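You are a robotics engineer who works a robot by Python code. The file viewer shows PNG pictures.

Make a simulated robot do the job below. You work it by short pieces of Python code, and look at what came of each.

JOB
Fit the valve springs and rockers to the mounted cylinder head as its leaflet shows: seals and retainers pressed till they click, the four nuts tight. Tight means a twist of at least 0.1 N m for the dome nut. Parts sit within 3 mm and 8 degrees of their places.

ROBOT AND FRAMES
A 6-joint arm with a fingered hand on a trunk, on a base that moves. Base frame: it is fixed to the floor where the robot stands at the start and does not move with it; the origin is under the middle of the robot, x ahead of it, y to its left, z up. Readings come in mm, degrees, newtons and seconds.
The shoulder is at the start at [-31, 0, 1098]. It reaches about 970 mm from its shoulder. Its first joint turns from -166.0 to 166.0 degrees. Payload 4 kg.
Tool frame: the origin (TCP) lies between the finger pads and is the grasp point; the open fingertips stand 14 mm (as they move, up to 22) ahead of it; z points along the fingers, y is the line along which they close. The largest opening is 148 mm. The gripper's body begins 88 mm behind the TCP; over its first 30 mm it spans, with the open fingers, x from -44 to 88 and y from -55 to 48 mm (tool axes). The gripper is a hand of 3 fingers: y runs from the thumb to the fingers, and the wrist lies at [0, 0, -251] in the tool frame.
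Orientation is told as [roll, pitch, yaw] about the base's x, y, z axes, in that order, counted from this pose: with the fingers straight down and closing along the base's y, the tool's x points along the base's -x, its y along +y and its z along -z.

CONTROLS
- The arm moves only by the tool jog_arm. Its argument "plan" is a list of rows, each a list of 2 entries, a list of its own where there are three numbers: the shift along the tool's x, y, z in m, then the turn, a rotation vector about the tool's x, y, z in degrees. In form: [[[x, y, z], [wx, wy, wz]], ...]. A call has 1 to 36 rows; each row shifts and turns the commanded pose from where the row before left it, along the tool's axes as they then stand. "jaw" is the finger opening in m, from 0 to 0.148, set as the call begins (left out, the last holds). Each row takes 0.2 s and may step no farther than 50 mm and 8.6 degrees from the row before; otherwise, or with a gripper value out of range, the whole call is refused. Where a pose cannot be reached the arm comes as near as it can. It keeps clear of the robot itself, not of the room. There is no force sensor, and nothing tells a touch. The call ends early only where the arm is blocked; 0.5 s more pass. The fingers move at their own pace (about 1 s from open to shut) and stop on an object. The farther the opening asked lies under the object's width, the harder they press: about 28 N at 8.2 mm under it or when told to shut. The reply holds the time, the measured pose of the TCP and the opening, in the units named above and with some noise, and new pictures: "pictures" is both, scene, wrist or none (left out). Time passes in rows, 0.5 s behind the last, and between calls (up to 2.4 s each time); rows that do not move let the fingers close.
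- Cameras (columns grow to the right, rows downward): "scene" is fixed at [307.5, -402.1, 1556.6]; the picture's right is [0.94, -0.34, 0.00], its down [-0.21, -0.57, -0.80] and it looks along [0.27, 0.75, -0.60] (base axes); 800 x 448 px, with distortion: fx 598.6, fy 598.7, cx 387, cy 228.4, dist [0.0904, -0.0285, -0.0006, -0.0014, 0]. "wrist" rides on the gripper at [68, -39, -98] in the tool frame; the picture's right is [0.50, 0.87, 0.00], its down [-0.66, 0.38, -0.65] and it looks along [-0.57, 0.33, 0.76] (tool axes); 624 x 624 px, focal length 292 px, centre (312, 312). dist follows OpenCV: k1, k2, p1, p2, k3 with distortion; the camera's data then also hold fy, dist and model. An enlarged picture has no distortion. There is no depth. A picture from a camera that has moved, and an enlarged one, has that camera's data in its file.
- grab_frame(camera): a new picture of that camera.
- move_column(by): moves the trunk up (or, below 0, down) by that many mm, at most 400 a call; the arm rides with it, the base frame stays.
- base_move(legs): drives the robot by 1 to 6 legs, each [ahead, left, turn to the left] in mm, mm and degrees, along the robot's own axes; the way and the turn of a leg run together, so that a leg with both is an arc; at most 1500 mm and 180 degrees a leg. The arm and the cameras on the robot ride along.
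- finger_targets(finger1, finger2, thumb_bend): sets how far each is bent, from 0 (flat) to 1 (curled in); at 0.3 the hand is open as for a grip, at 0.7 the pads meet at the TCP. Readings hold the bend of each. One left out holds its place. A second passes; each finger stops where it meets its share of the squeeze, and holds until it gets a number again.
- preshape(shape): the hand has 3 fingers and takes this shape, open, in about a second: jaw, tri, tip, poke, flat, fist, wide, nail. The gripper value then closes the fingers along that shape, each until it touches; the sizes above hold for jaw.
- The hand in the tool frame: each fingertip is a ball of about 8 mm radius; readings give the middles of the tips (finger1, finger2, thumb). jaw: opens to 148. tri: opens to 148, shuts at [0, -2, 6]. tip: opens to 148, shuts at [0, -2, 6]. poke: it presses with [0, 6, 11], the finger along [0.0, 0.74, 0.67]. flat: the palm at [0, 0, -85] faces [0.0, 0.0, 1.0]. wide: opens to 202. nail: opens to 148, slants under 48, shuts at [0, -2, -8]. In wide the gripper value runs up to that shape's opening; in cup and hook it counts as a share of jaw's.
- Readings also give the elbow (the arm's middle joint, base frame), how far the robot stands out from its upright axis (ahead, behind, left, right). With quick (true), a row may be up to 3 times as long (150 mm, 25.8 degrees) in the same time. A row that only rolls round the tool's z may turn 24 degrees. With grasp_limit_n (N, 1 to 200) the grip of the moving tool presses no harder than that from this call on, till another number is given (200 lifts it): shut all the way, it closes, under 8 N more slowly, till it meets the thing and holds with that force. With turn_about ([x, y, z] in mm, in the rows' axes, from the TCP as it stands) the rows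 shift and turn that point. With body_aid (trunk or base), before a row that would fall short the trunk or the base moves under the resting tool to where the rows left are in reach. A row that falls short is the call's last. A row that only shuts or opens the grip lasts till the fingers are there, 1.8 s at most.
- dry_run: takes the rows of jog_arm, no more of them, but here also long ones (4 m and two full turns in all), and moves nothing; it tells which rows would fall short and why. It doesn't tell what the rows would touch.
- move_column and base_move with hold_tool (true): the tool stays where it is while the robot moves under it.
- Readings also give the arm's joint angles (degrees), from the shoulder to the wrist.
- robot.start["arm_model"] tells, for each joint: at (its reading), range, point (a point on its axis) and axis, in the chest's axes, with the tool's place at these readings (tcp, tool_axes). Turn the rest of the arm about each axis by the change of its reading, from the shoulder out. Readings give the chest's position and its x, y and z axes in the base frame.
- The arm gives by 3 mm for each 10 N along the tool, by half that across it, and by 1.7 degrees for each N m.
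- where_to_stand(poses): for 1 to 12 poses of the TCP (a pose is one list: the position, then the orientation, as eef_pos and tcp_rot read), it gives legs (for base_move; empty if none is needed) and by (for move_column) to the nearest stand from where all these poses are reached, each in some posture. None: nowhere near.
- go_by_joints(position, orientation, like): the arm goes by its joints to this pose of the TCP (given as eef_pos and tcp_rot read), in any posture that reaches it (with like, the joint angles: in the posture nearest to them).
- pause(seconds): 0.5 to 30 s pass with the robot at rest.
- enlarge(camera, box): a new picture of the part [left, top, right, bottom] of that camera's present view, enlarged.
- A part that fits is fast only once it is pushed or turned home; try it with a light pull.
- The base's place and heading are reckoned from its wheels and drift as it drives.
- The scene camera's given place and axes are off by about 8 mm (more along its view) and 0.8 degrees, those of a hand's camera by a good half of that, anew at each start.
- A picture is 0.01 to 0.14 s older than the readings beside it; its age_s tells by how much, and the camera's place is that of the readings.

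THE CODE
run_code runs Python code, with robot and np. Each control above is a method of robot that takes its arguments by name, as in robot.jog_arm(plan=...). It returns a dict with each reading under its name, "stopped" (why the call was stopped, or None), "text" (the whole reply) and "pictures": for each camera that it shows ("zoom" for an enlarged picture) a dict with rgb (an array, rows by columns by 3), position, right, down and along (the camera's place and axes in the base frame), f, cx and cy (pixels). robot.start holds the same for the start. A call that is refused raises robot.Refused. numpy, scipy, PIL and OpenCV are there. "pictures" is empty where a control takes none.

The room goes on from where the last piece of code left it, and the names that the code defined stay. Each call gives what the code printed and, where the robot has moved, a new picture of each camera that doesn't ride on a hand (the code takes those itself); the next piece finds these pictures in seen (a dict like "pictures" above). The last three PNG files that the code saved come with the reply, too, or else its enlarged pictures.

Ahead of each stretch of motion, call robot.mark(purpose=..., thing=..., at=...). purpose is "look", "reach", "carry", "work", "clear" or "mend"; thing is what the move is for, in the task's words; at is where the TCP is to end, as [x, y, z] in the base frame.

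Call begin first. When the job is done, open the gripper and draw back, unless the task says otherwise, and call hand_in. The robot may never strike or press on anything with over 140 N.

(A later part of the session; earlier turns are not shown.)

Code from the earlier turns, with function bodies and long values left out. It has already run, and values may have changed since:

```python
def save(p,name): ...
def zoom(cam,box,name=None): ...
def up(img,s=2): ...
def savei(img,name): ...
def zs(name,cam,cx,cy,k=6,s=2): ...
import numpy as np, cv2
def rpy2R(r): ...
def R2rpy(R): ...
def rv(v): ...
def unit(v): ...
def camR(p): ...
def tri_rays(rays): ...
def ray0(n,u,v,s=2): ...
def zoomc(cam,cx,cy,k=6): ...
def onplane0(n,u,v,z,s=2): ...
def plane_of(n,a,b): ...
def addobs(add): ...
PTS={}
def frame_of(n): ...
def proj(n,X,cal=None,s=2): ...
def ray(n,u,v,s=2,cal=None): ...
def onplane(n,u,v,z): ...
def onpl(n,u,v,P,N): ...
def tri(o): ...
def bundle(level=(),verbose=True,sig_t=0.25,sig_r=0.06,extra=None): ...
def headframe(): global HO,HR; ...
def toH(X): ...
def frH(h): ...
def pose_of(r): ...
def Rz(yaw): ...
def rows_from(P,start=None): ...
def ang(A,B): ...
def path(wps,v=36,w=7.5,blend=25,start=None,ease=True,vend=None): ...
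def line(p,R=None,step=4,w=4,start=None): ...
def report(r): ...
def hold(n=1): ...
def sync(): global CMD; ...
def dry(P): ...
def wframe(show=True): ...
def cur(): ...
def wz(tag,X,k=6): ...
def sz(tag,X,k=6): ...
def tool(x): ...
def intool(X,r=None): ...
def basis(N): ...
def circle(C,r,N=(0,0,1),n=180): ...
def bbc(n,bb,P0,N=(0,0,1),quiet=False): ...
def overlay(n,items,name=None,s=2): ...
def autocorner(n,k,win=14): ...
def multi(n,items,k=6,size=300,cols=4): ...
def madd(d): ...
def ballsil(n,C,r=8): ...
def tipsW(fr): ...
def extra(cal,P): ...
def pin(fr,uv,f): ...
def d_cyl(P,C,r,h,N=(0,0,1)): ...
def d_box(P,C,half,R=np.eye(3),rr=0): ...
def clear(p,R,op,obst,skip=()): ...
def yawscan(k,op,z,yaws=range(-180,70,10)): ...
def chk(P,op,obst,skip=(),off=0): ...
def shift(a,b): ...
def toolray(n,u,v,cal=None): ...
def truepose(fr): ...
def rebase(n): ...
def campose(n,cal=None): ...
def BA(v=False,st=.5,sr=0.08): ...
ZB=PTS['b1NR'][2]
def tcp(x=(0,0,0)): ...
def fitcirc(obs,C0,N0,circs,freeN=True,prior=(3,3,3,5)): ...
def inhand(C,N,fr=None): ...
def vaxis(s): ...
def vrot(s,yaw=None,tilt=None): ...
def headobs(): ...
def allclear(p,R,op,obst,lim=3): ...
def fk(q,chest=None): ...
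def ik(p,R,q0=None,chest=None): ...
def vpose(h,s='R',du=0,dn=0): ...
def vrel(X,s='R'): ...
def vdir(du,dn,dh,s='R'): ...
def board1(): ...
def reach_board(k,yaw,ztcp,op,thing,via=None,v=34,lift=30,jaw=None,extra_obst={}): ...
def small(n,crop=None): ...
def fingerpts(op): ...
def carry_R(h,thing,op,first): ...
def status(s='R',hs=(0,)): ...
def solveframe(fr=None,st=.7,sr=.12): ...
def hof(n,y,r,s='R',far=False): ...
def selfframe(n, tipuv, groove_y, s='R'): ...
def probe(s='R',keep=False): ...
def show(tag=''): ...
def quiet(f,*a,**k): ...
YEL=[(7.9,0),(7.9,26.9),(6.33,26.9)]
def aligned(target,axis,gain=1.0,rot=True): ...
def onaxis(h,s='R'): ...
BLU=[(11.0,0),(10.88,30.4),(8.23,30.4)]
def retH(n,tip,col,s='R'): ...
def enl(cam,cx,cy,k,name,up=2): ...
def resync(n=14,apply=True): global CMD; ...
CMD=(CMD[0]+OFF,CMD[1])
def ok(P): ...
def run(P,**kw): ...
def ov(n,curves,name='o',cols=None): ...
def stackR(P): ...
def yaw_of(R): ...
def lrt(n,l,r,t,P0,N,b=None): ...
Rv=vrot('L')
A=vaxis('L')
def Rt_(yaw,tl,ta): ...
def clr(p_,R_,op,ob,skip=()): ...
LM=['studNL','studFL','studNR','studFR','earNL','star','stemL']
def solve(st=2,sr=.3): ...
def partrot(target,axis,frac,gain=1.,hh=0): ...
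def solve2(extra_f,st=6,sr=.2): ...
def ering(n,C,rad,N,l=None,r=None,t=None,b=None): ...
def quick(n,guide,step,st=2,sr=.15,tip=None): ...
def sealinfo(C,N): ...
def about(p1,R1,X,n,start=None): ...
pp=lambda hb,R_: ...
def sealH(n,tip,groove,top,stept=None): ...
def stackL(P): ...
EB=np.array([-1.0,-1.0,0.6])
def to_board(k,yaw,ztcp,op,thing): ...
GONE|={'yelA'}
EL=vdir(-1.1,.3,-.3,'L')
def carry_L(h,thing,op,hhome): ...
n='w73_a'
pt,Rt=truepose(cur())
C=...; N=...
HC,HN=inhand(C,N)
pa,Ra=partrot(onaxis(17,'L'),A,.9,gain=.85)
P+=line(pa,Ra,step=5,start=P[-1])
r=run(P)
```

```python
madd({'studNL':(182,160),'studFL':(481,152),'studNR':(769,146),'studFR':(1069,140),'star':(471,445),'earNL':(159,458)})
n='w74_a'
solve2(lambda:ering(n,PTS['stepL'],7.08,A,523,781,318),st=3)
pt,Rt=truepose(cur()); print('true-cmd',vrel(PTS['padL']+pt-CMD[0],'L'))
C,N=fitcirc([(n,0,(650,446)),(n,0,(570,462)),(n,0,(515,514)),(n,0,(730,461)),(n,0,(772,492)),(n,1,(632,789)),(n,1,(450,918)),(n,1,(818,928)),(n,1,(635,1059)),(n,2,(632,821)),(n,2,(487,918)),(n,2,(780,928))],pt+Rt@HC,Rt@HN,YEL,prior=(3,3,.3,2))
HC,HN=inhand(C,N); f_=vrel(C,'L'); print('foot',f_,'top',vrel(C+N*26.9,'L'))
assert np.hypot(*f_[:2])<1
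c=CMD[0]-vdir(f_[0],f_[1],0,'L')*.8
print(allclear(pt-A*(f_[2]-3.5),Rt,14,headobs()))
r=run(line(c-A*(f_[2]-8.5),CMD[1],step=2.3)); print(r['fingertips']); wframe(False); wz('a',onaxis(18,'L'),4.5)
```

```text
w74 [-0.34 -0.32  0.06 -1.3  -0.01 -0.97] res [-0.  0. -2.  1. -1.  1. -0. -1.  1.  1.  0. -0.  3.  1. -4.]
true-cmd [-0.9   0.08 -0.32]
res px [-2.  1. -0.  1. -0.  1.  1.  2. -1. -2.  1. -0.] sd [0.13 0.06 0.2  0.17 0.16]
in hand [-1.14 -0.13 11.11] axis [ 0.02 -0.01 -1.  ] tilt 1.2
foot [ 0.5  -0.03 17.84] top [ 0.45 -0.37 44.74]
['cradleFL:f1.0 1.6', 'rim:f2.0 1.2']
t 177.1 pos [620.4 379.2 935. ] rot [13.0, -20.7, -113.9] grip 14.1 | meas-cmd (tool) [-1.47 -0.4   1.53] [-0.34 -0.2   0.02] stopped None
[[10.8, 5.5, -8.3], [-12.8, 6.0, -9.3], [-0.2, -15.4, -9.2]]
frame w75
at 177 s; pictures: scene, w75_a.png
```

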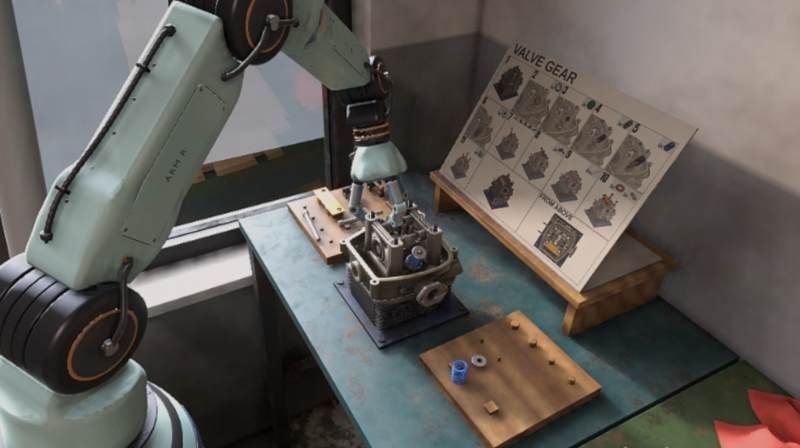

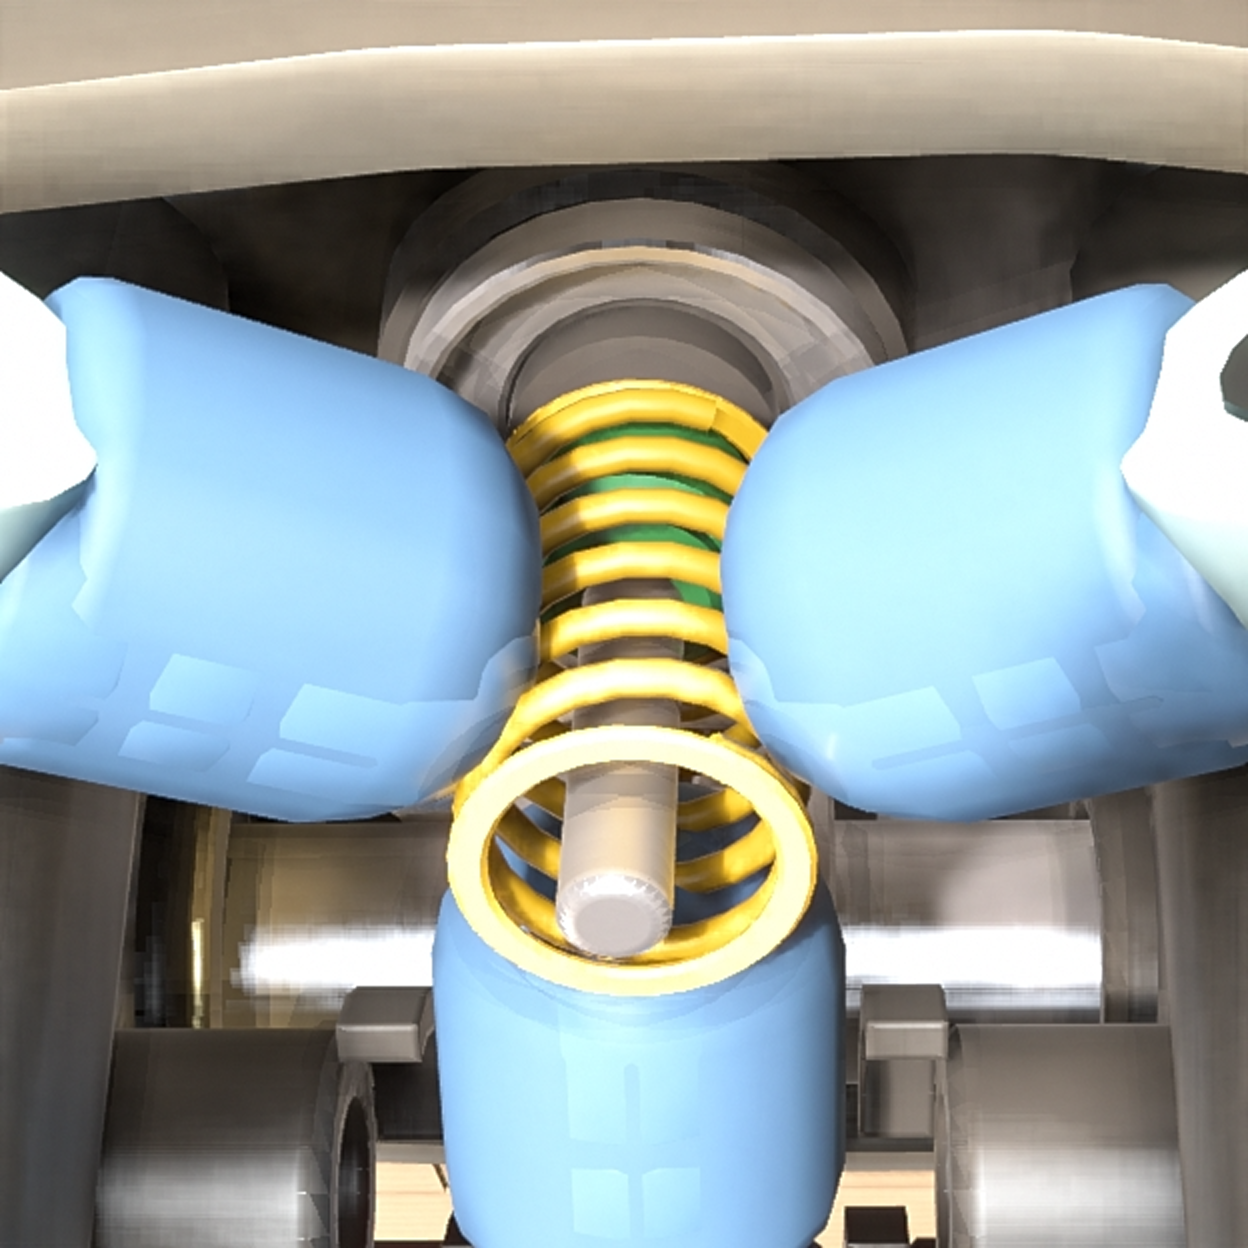

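```python
n='w75_a'; pt,Rt=quick(n,None,(None,None,337),tip=np.array([612,921])); f_=vrel(pt+Rt@HC,'L'); print(f_)
r=run(line(CMD[0]-A*(f_[2]-3.7),CMD[1],step=2.3))
c=CMD[0].copy()
robot.mark(purpose='clear',thing='inner spring',at=(c+A*34).tolist())
P=hold(2)+path([(c+A*10,CMD[1]),(c+A*34,Rv)],v=16,blend=6)
r=run(P,jaw=0.021); wframe(False); wz('a',onaxis(20,'L'),5)
```

```text
w75 [-0.08 -0.01 -0.   -0.54  0.81 -1.47] [ 1. -0. -1.]
tcp [ 1.06  0.03 18.59]
[0.4  0.8  7.46]
t 177.8 pos [619.2 378.7 931.6] rot [13.0, -20.7, -113.9] grip 14.1 | meas-cmd (tool) [-1.11 -2.06  1.  ] [-0.34 -0.2   0.02] stopped None
t 179.8 pos [618.  392.5 963.5] rot [13.2, -21.2, -114.1] grip 20.5 | meas-cmd (tool) [-1.39 -0.93  0.24] [-0.17  0.08  0.09] stopped None
frame w76
at 180 s; pictures: scene, w76_a.png
```

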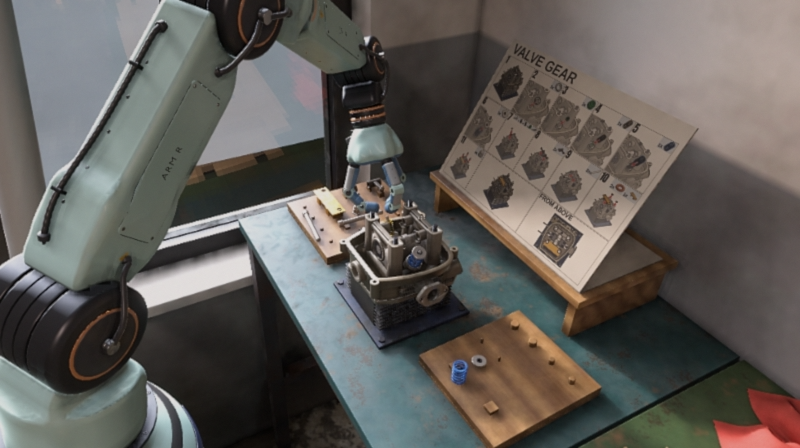

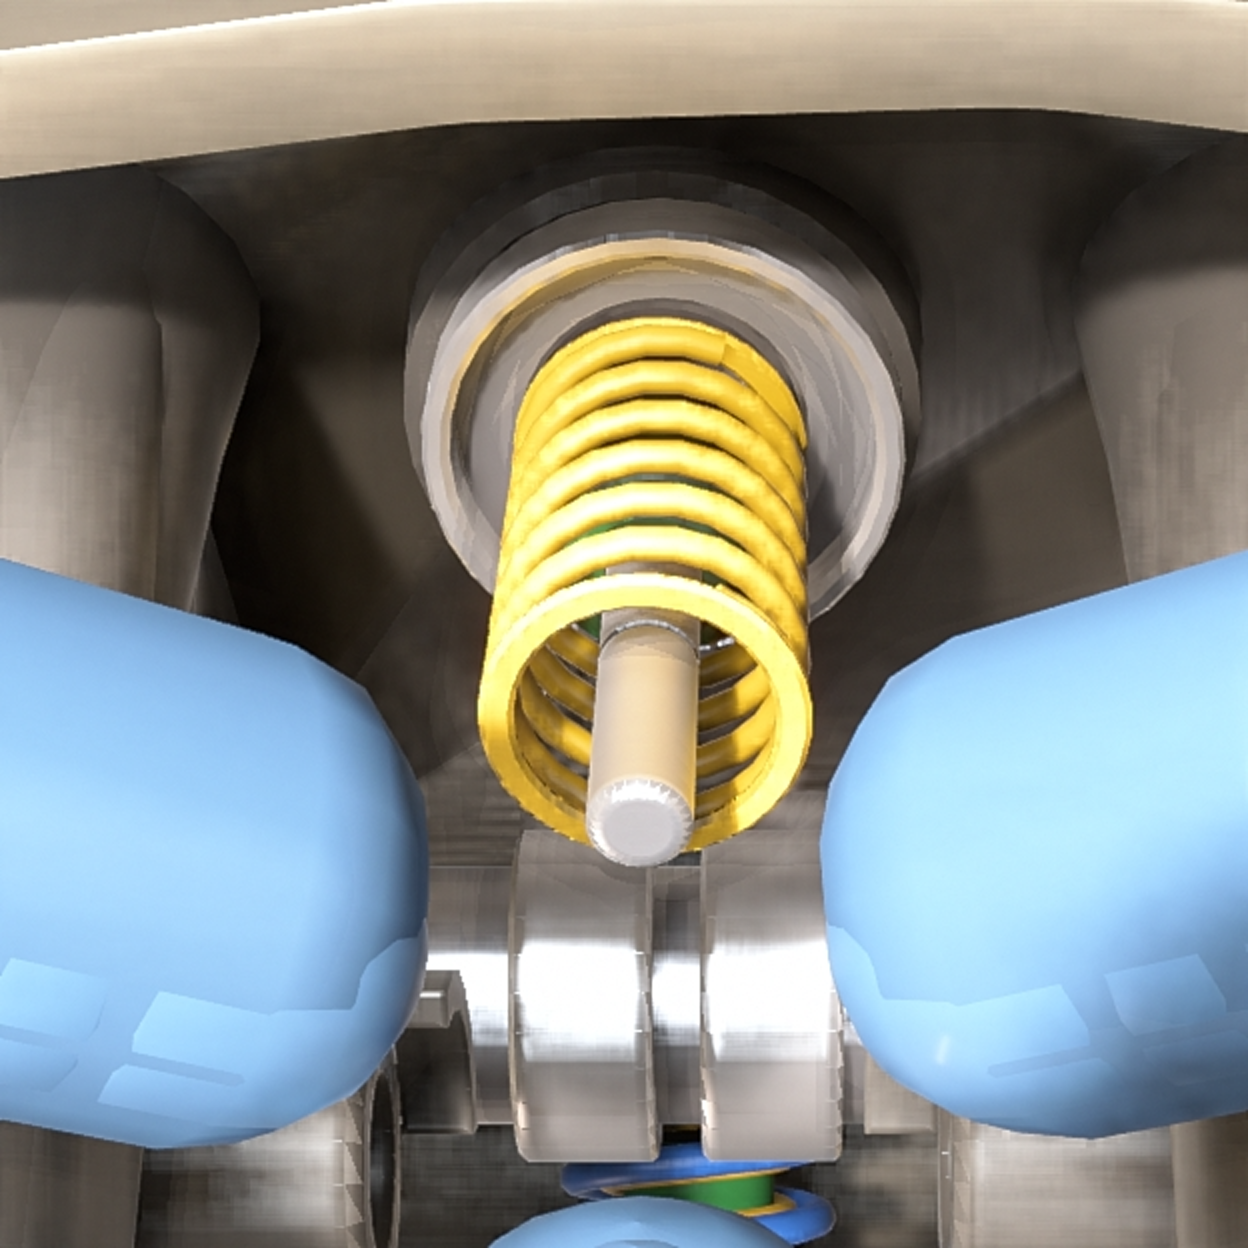

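```python
n='w76_a'; pt,Rt=quick(n,None,None,tip=np.array([638,828]))
C,N=fitcirc([(n,0,(660,316)),(n,0,(560,350)),(n,0,(760,358)),(n,1,(645,574)),(n,1,(478,715)),(n,1,(812,722)),(n,1,(540,818)),(n,1,(760,820)),(n,2,(645,606)),(n,2,(514,715)),(n,2,(777,722))],onaxis(3.5,'L'),A,YEL,prior=(1,1,1,3))
print('foot',vrel(C,'L'),'top',vrel(C+N*26.9,'L')); YT=C+N*26.9
g=to_board('blueB',-112,ZB+17,32,'outer spring')
wz('a',PTS['blueB']-[0,0,12],3.5); ov(cur()+'_a',[circle(PTS['blueB'],10.9),circle(PTS['blueB']-[0,0,30.4],11)])
```

```text
w76 [-0.01  0.01 -0.02 -1.35  0.07  0.39] [-0.  0.]
tcp [ 0.22 -0.83 50.58]
res px [ 1. -0. -1.  1.  2.  1. -2.  2. -1. -1. -1.] sd [0.18 0.09 0.34 0.2  0.22]
foot [-0.16 -1.08  4.49] top [ 0.07 -1.34 31.38]
rows 15 least clearance (11.4, 'blk2:f0.0', 14)
t 183.2 pos [639.6 118.8 837.7] rot [0.0, 0.1, -111.8] grip 31.2 | meas-cmd (tool) [-0.87 -2.08 -1.69] [ 0.   0.1 -0.2] stopped None
[[20.9, 12.0, -7.2], [-20.9, 11.6, -8.5], [-0.7, -24.5, -9.1]]
frame w77
at 183 s; pictures: scene, w77_a.png, o.png
```

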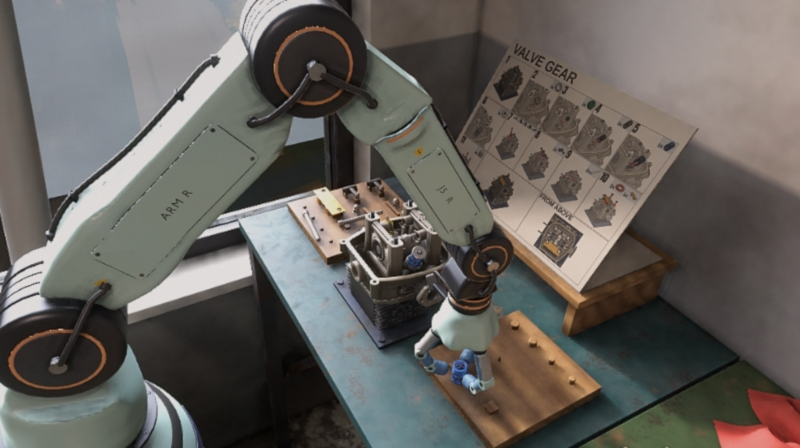

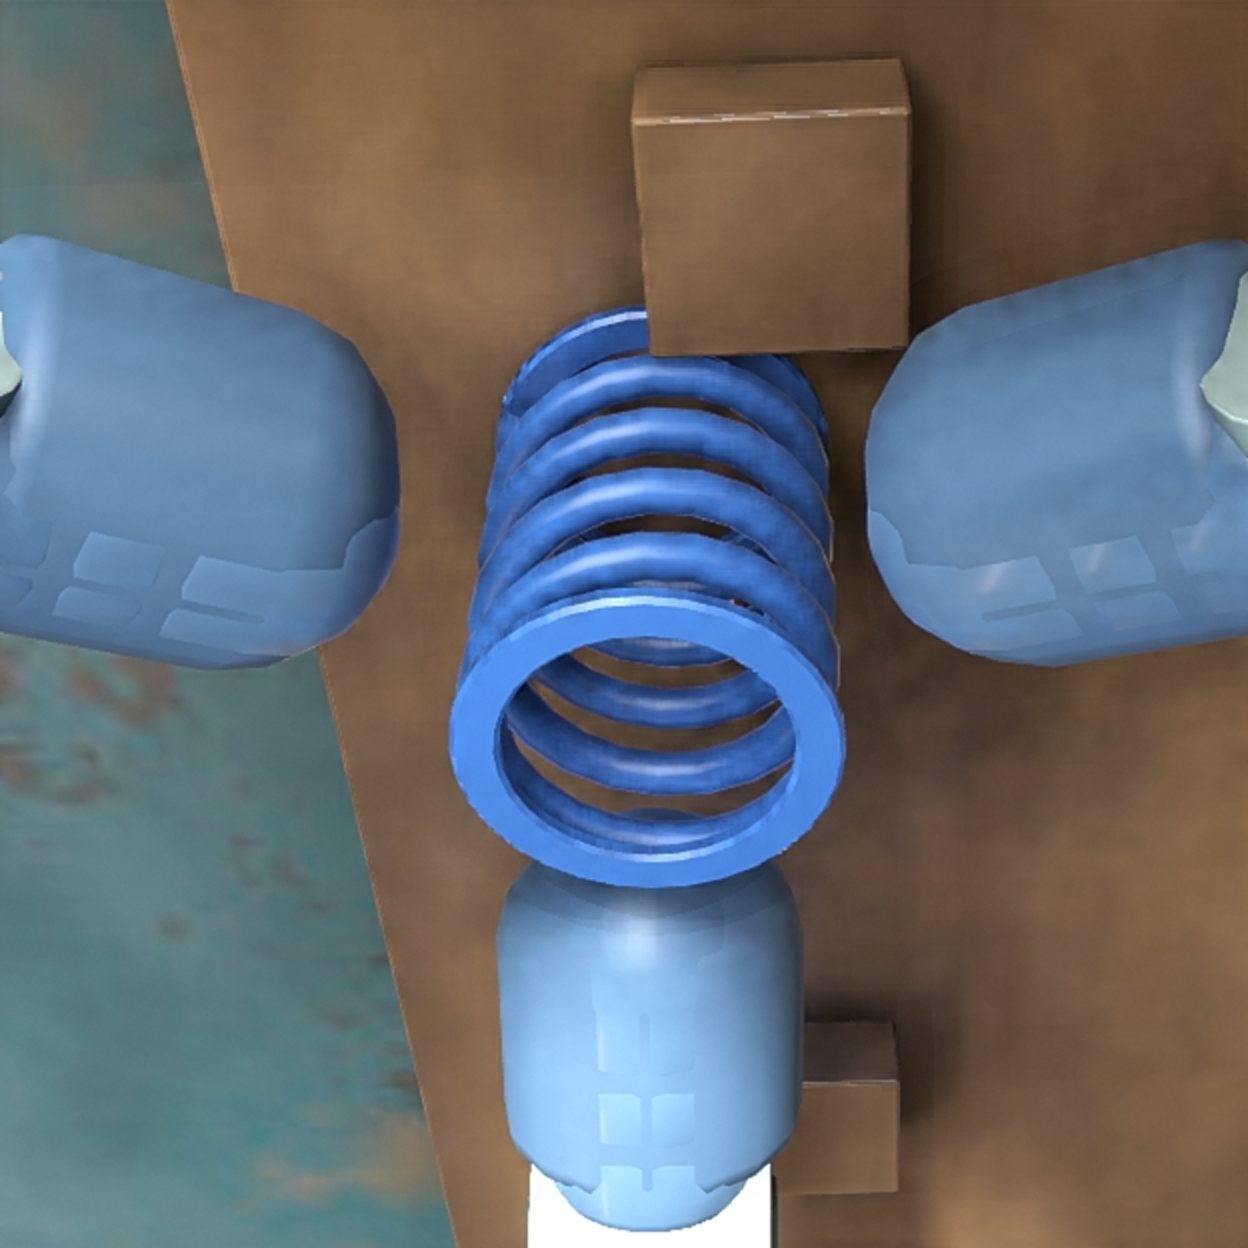

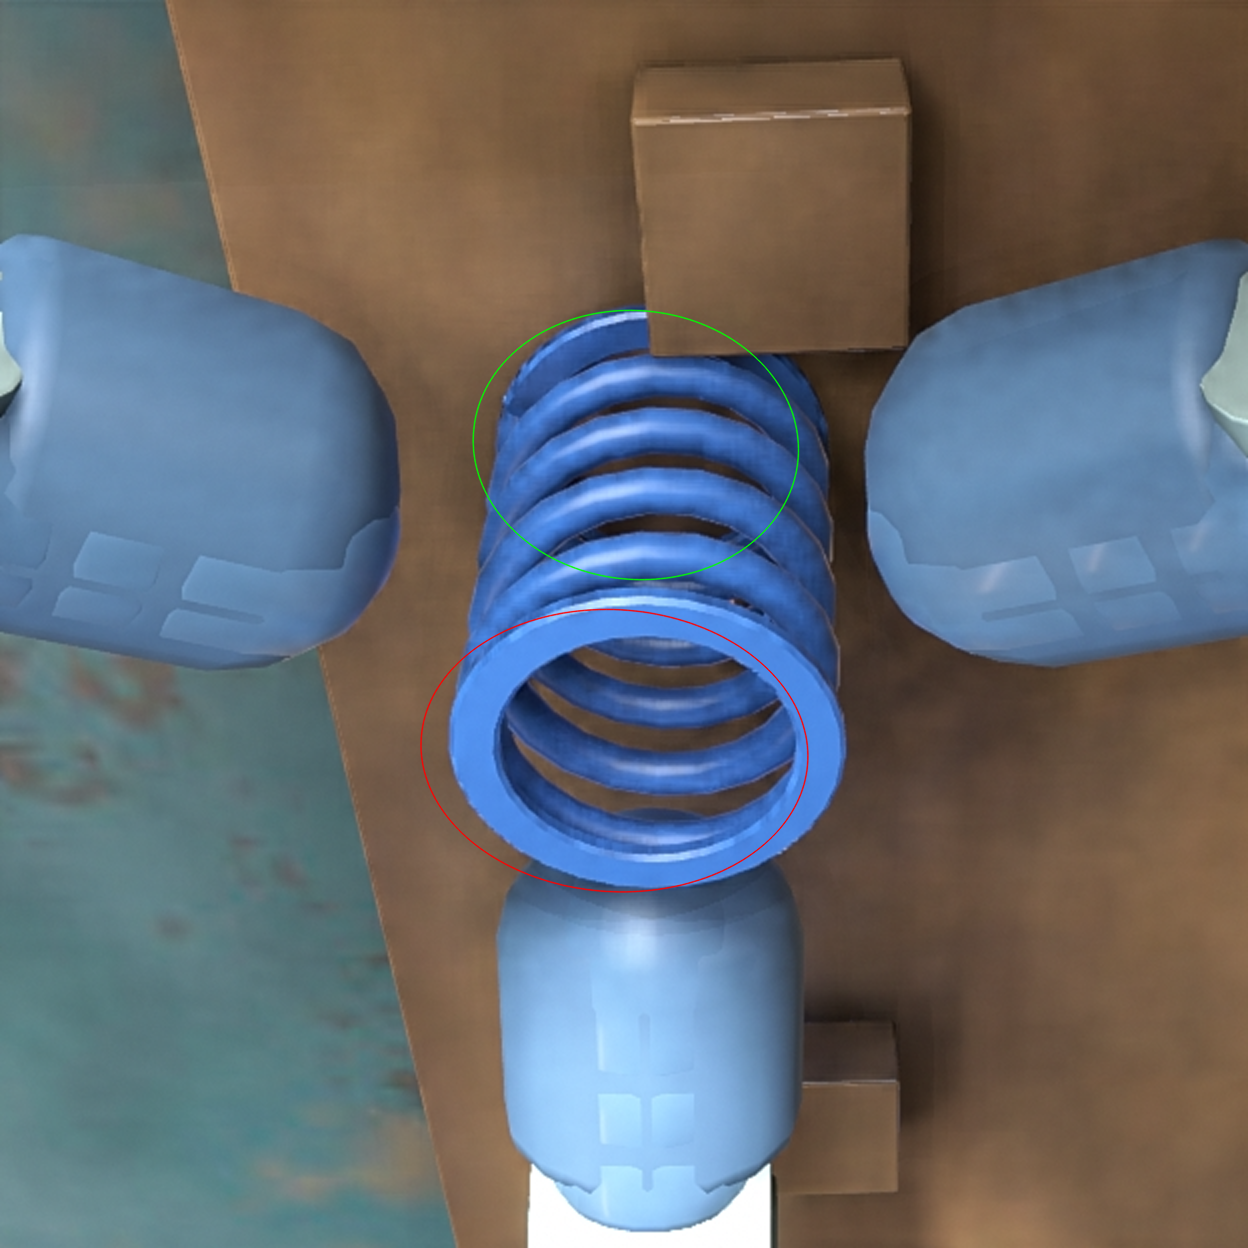

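```python
r=run([(CMD[0]+[1.2,.2,0],CMD[1])],jaw=0.0,grasp_limit_n=5); print(r['fingertips'])
assert 14<r['grip_width']<26
GONE|={'blueB'}; HC=np.array([-1,0,16.7]); HN=np.array([0,0,-1.])
carry_L(42,'outer spring',20,1.2)
wz('a',onaxis(42,'L'),3.5); multi('wrist',[(k,PTS[k]) for k in LM])
```

```text
t 183.9 pos [639.6 117.4 836.9] rot [0.1, 0.1, -111.8] grip 20.8 | meas-cmd (tool) [-2.8  -2.6  -0.89] [-0.1  0.1 -0.2] stopped None
[[16.3, 8.5, -7.3], [-15.6, 9.0, -7.9], [0.3, -17.5, -8.2]]
rows 16 least clearance (12.9, 'blk2:f0.0', 0)
part lowest over head 996.9
t 187.5 pos [616.6 396.4 969.9] rot [12.8, -21.5, -114.0] grip 20.0 | meas-cmd (tool) [-1.14 -2.    1.55] [ 0.2  -0.19 -0.07] stopped None
[[15.2, 8.0, -8.6], [-14.6, 8.4, -9.2], [-0.2, -18.3, -8.9]]
frame w78
at 187 s; pictures: scene, w78_a.png, multi.png
```

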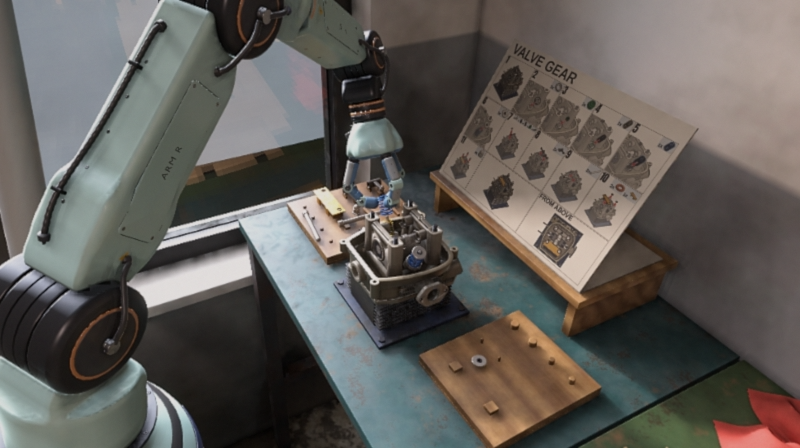

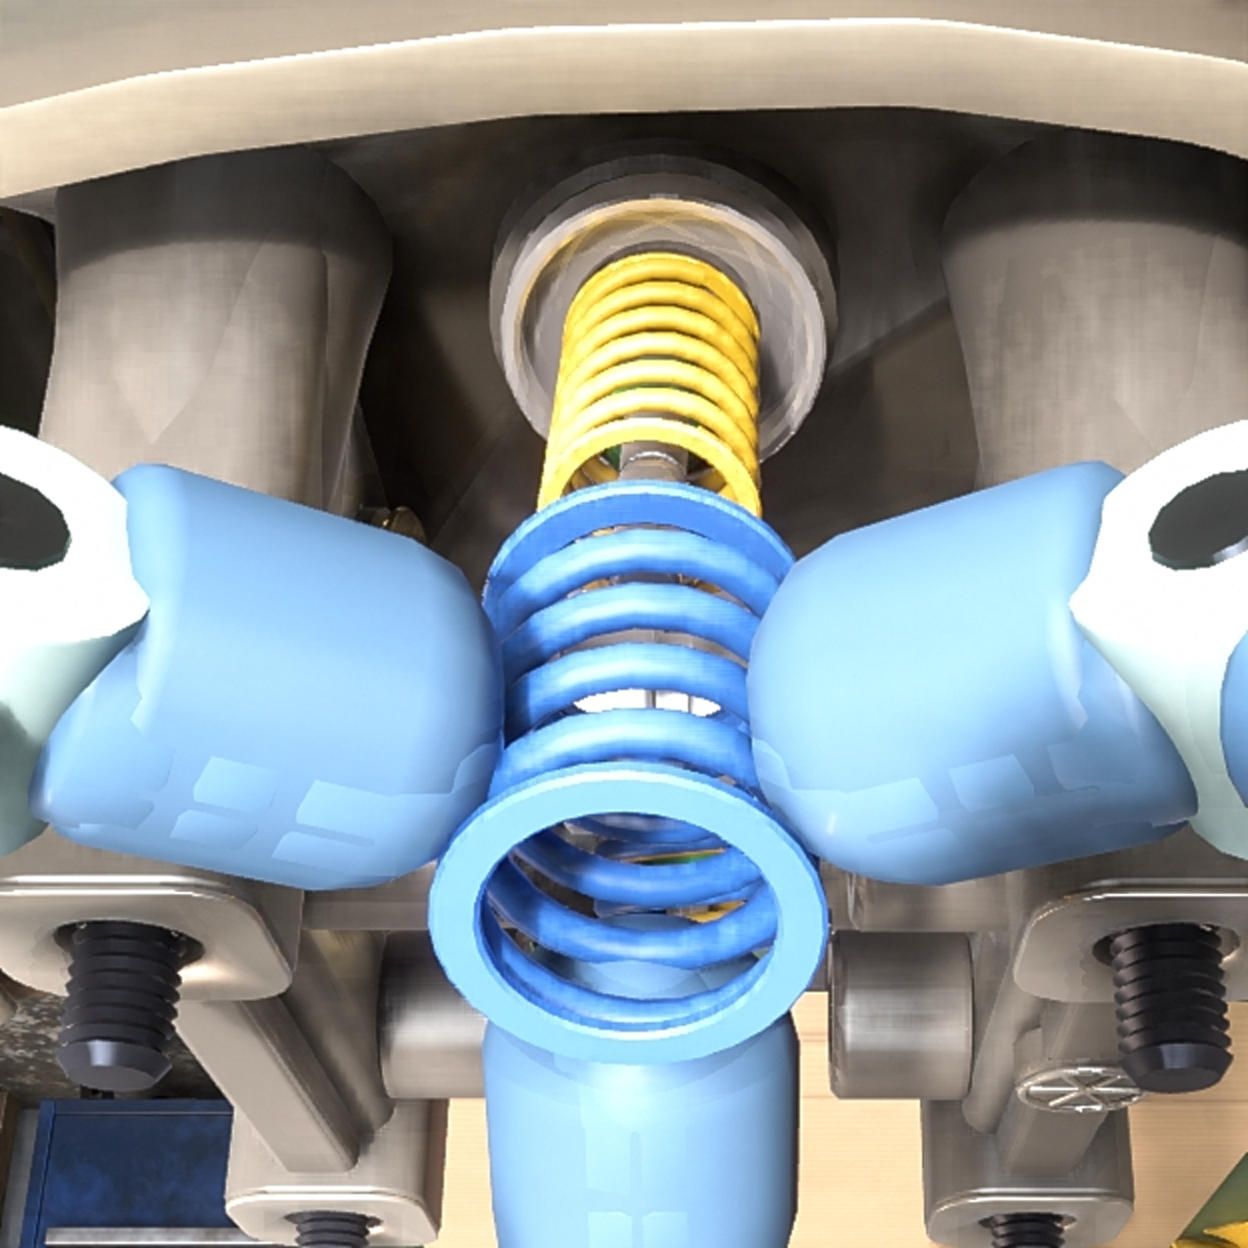

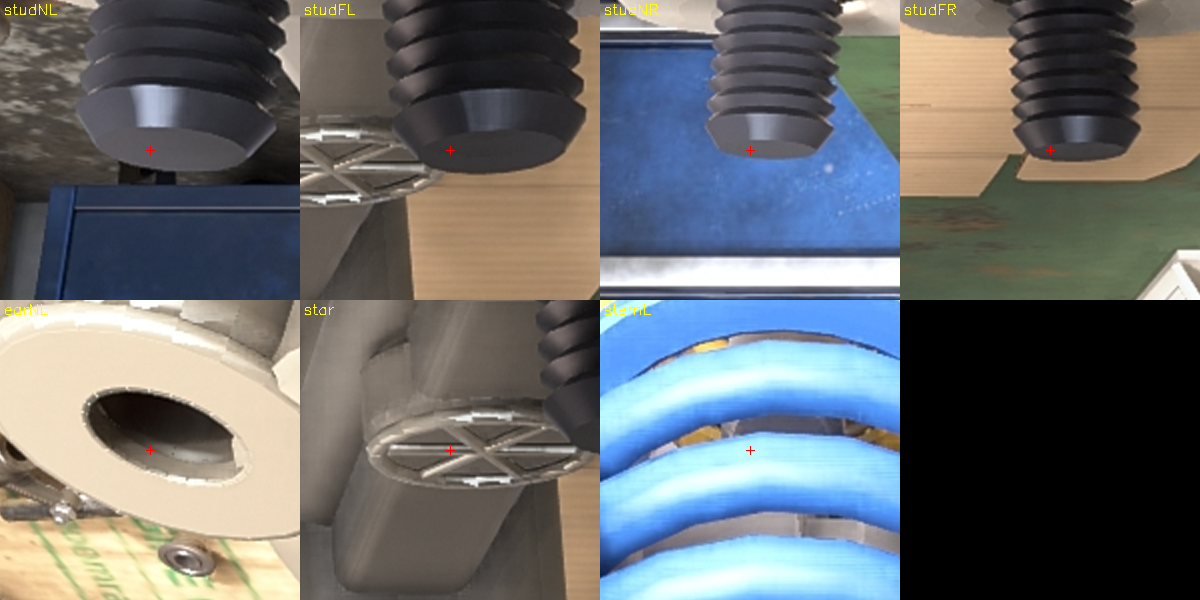

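```python
madd({'studNL':(174,149),'studFL':(492,151),'studNR':(770,149),'studFR':(1078,151),'star':(482,448),'earNL':(165,436)})
n='w78_a'; solve()
pt,Rt=truepose(cur()); print('true-cmd',vrel(PTS['padL']+pt-CMD[0],'L'))
Cy,Ny=fitcirc([(n,0,(662,252)),(n,0,(590,278)),(n,0,(735,282)),(n,1,(650,419)),(n,1,(570,455)),(n,1,(540,510)),(n,1,(735,457)),(n,1,(761,512)),(n,2,(650,441))],onaxis(3.5,'L'),A,YEL,prior=(1,1,.1,2))
YT=Cy+Ny*26.9; print('yellow foot',vrel(Cy,'L'),'top',vrel(YT,'L'))
C,N=fitcirc([(n,0,(645,481)),(n,0,(540,511)),(n,0,(487,582)),(n,0,(750,513)),(n,0,(793,560)),(n,1,(628,779)),(n,1,(432,915)),(n,1,(823,925)),(n,1,(630,1063)),(n,2,(628,814)),(n,2,(474,915)),(n,2,(778,925)),(n,2,(630,1036))],pt+Rt@HC,-Rt[:,2],BLU,prior=(3,3,1,5))
HC,HN=inhand(C,N); print('foot',vrel(C,'L'),'top',vrel(C+N*30.4,'L'))
ov(n,[circle(C+N*h,r_,N) for r_,h in BLU]+[circle(Cy+Ny*h,r_,Ny) for r_,h in YEL[:2]])
```

```text
w78 [-0.1   0.05 -0.06 -0.99 -1.44 -0.63] res px [ 0.  0.  0.  0. -0. -1. -0. -1.  0. -0.  1.  1.]
true-cmd [-1.38  1.06 -0.97]
res px [-1.  1.  1.  2. -3.  1. -1. -1.  0.] sd [0.11 0.13 0.1  0.23 0.29]
yellow foot [ 0.   -0.55  3.5 ] top [ 0.06 -0.49 30.4 ]
res px [-1. -0. -0.  0. -1. -3. -1.  1. -3.  2.  5.  3.  2.] sd [0.15 0.07 0.22 0.19 0.16]
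in hand [-0.1  -0.   15.26] axis [ 0.01 -0.01 -1.  ] tilt 0.8
foot [ 0.15  0.01 42.77] top [ 0.12 -0.45 73.17]
at 187 s; pictures: o.png
```

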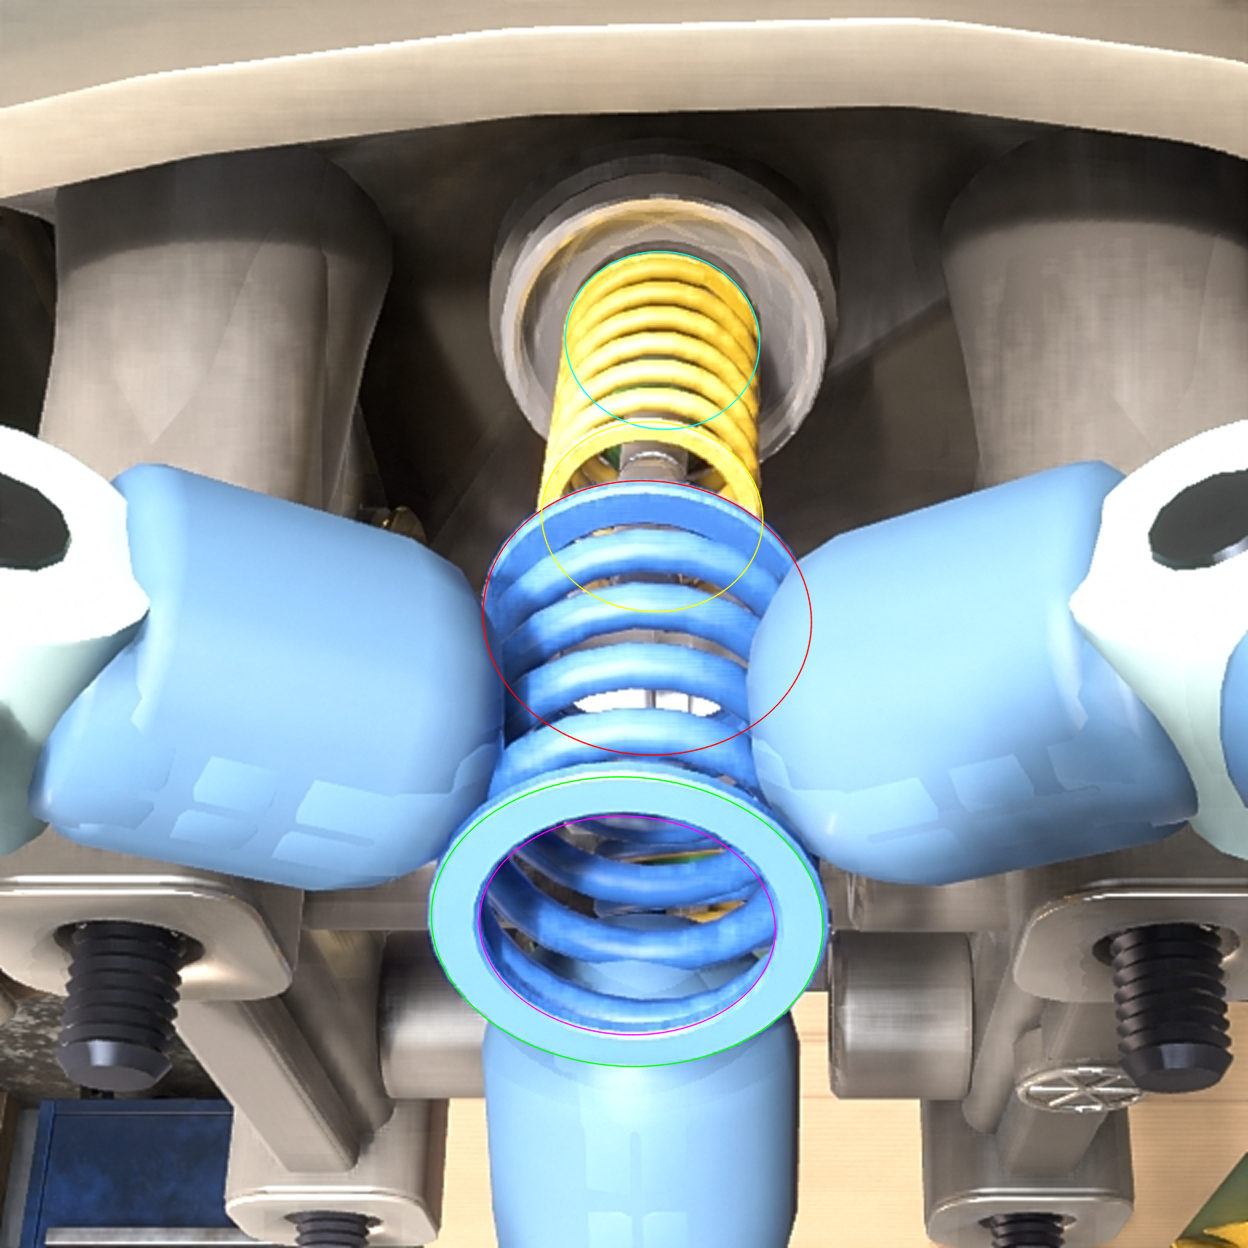

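```python
pa,Ra=partrot(YT+A*1.8,A,.6,gain=1)
r=run(line(pa,Ra,step=3.6)); wframe(False); wz('a',onaxis(36,'L'),4); multi('wrist',[(k,PTS[k]) for k in LM])
```

```text
t 188.5 pos [616.9 392.4 961. ] rot [12.7, -20.7, -114.0] grip 20.0 | meas-cmd (tool) [-1.48 -2.05  0.73] [0.02 0.16 0.11] stopped None
frame w79
at 188 s; pictures: scene, w79_a.png, multi.png
```

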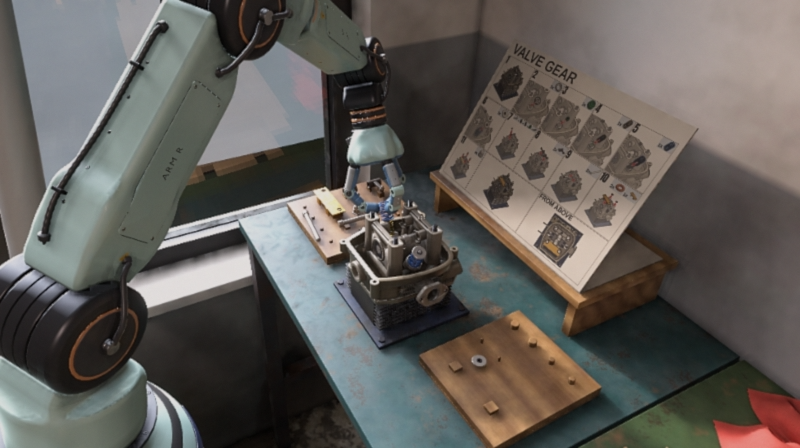

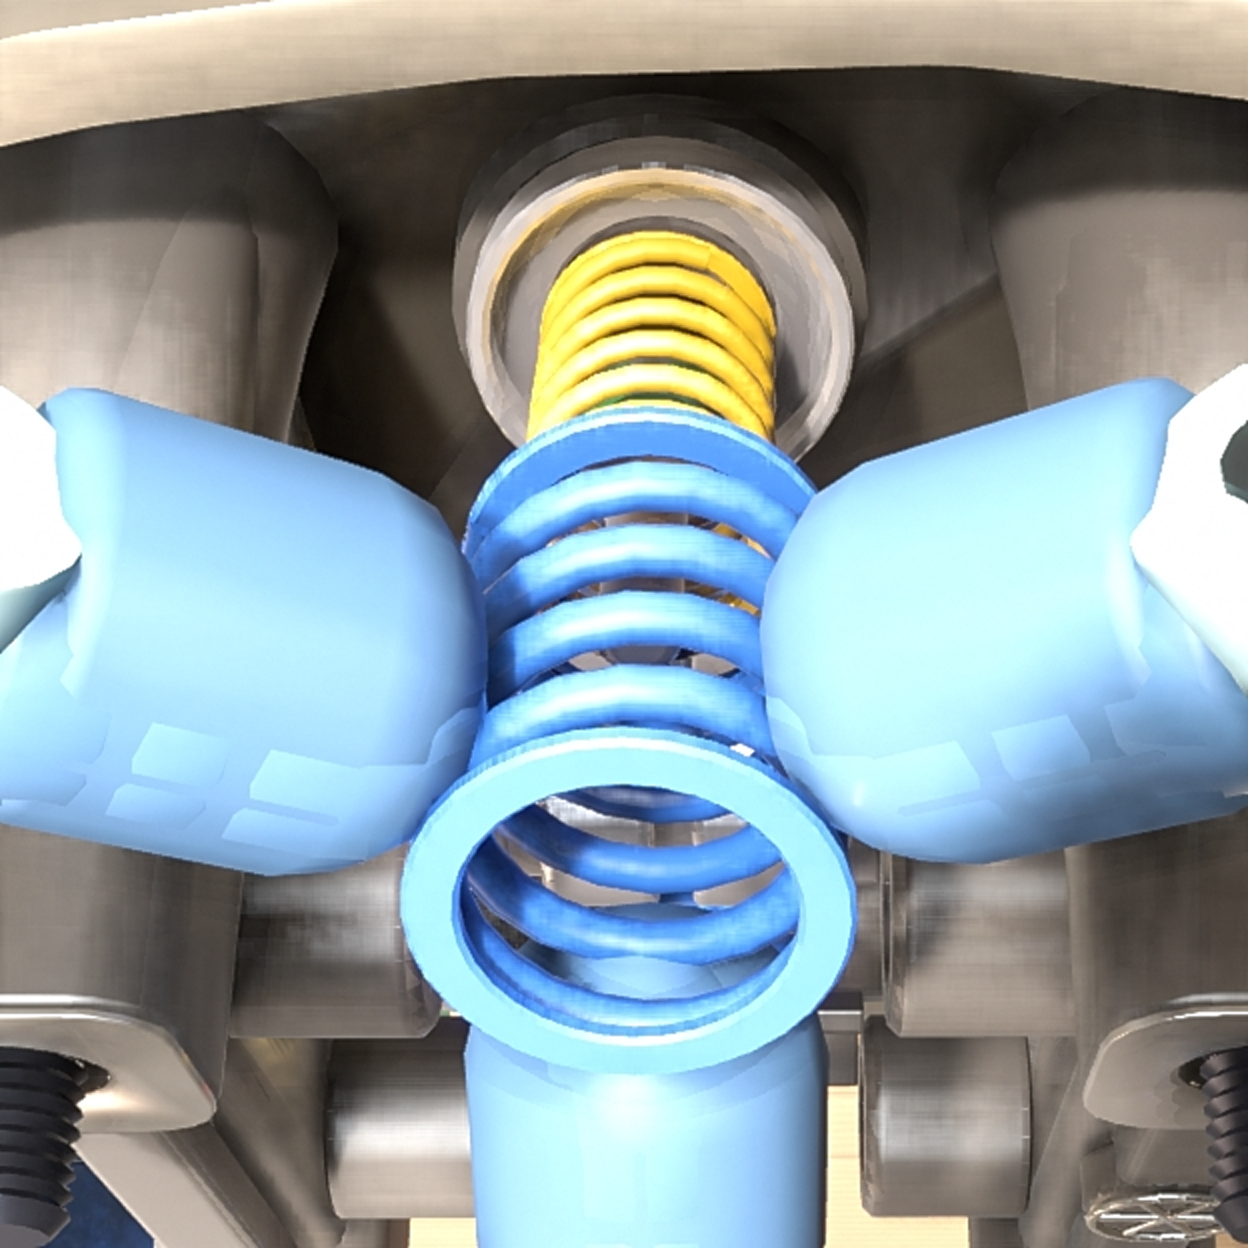

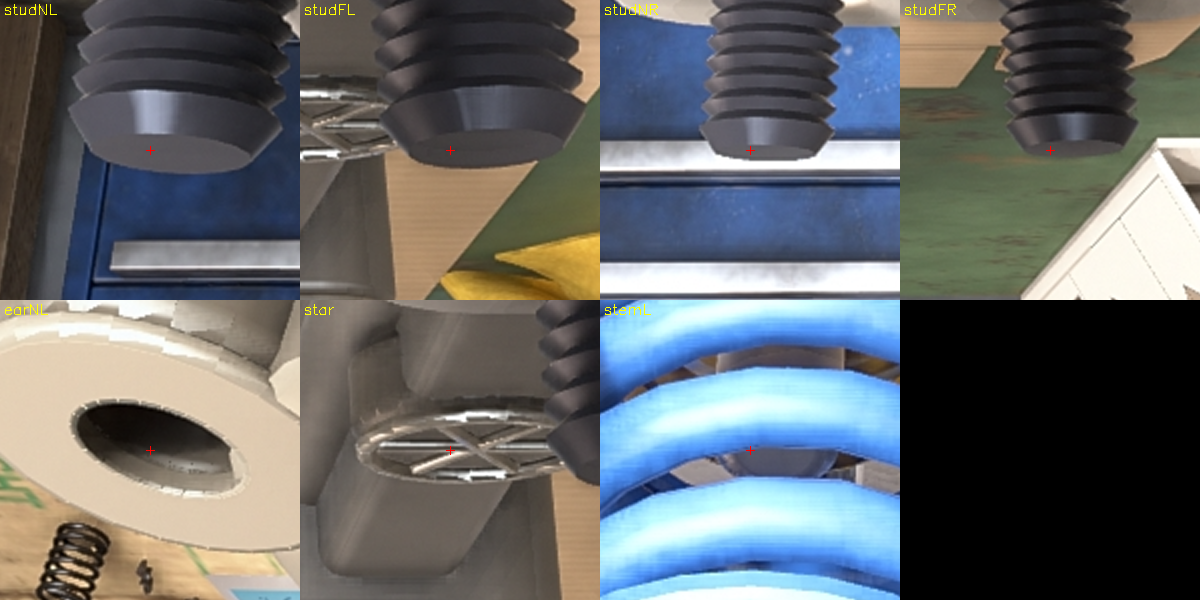

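```python
madd({'studNL':(171,153),'studFL':(486,149),'studNR':(767,152),'studFR':(1073,149),'star':(477,446),'earNL':(158,448)})
n='w79_a'; solve()
pt,Rt=truepose(cur()); print('true-cmd',vrel(PTS['padL']+pt-CMD[0],'L'))
f_=vrel(pt+Rt@HC,'L'); print('foot',f_,'yellow top',vrel(YT,'L'))
d=vrel(YT,'L')-f_
c=CMD[0]+vdir(d[0],d[1],0,'L')
r=run([(c-A*.6,CMD[1]),(c-A*2,CMD[1]),(c-A*3.5,CMD[1]),(c-A*5.5,CMD[1])]); print(r['fingertips']); wframe(False); wz('a',onaxis(34,'L'),4); multi('wrist',[(k,PTS[k]) for k in LM])
```

```text
w79 [-0.06 -0.16 -0.07 -0.9  -1.03 -0.43] res px [ 1.  1.  1.  1.  0. -1. -1. -1. -0. -1. -1.  1.]
true-cmd [-1.03  0.74 -0.66]
foot [ 0.46 -0.81 32.5 ] yellow top [ 0.06 -0.49 30.4 ]
t 189.7 pos [617.9 391.9 957.9] rot [12.8, -20.8, -114.0] grip 20.0 | meas-cmd (tool) [ 0.09 -1.45 -1.68] [-0.08  0.06  0.09] stopped None
[[15.3, 6.3, -8.6], [-14.5, 6.7, -8.8], [-0.2, -18.3, -8.9]]
frame w80
at 190 s; pictures: scene, w80_a.png, multi.png
```

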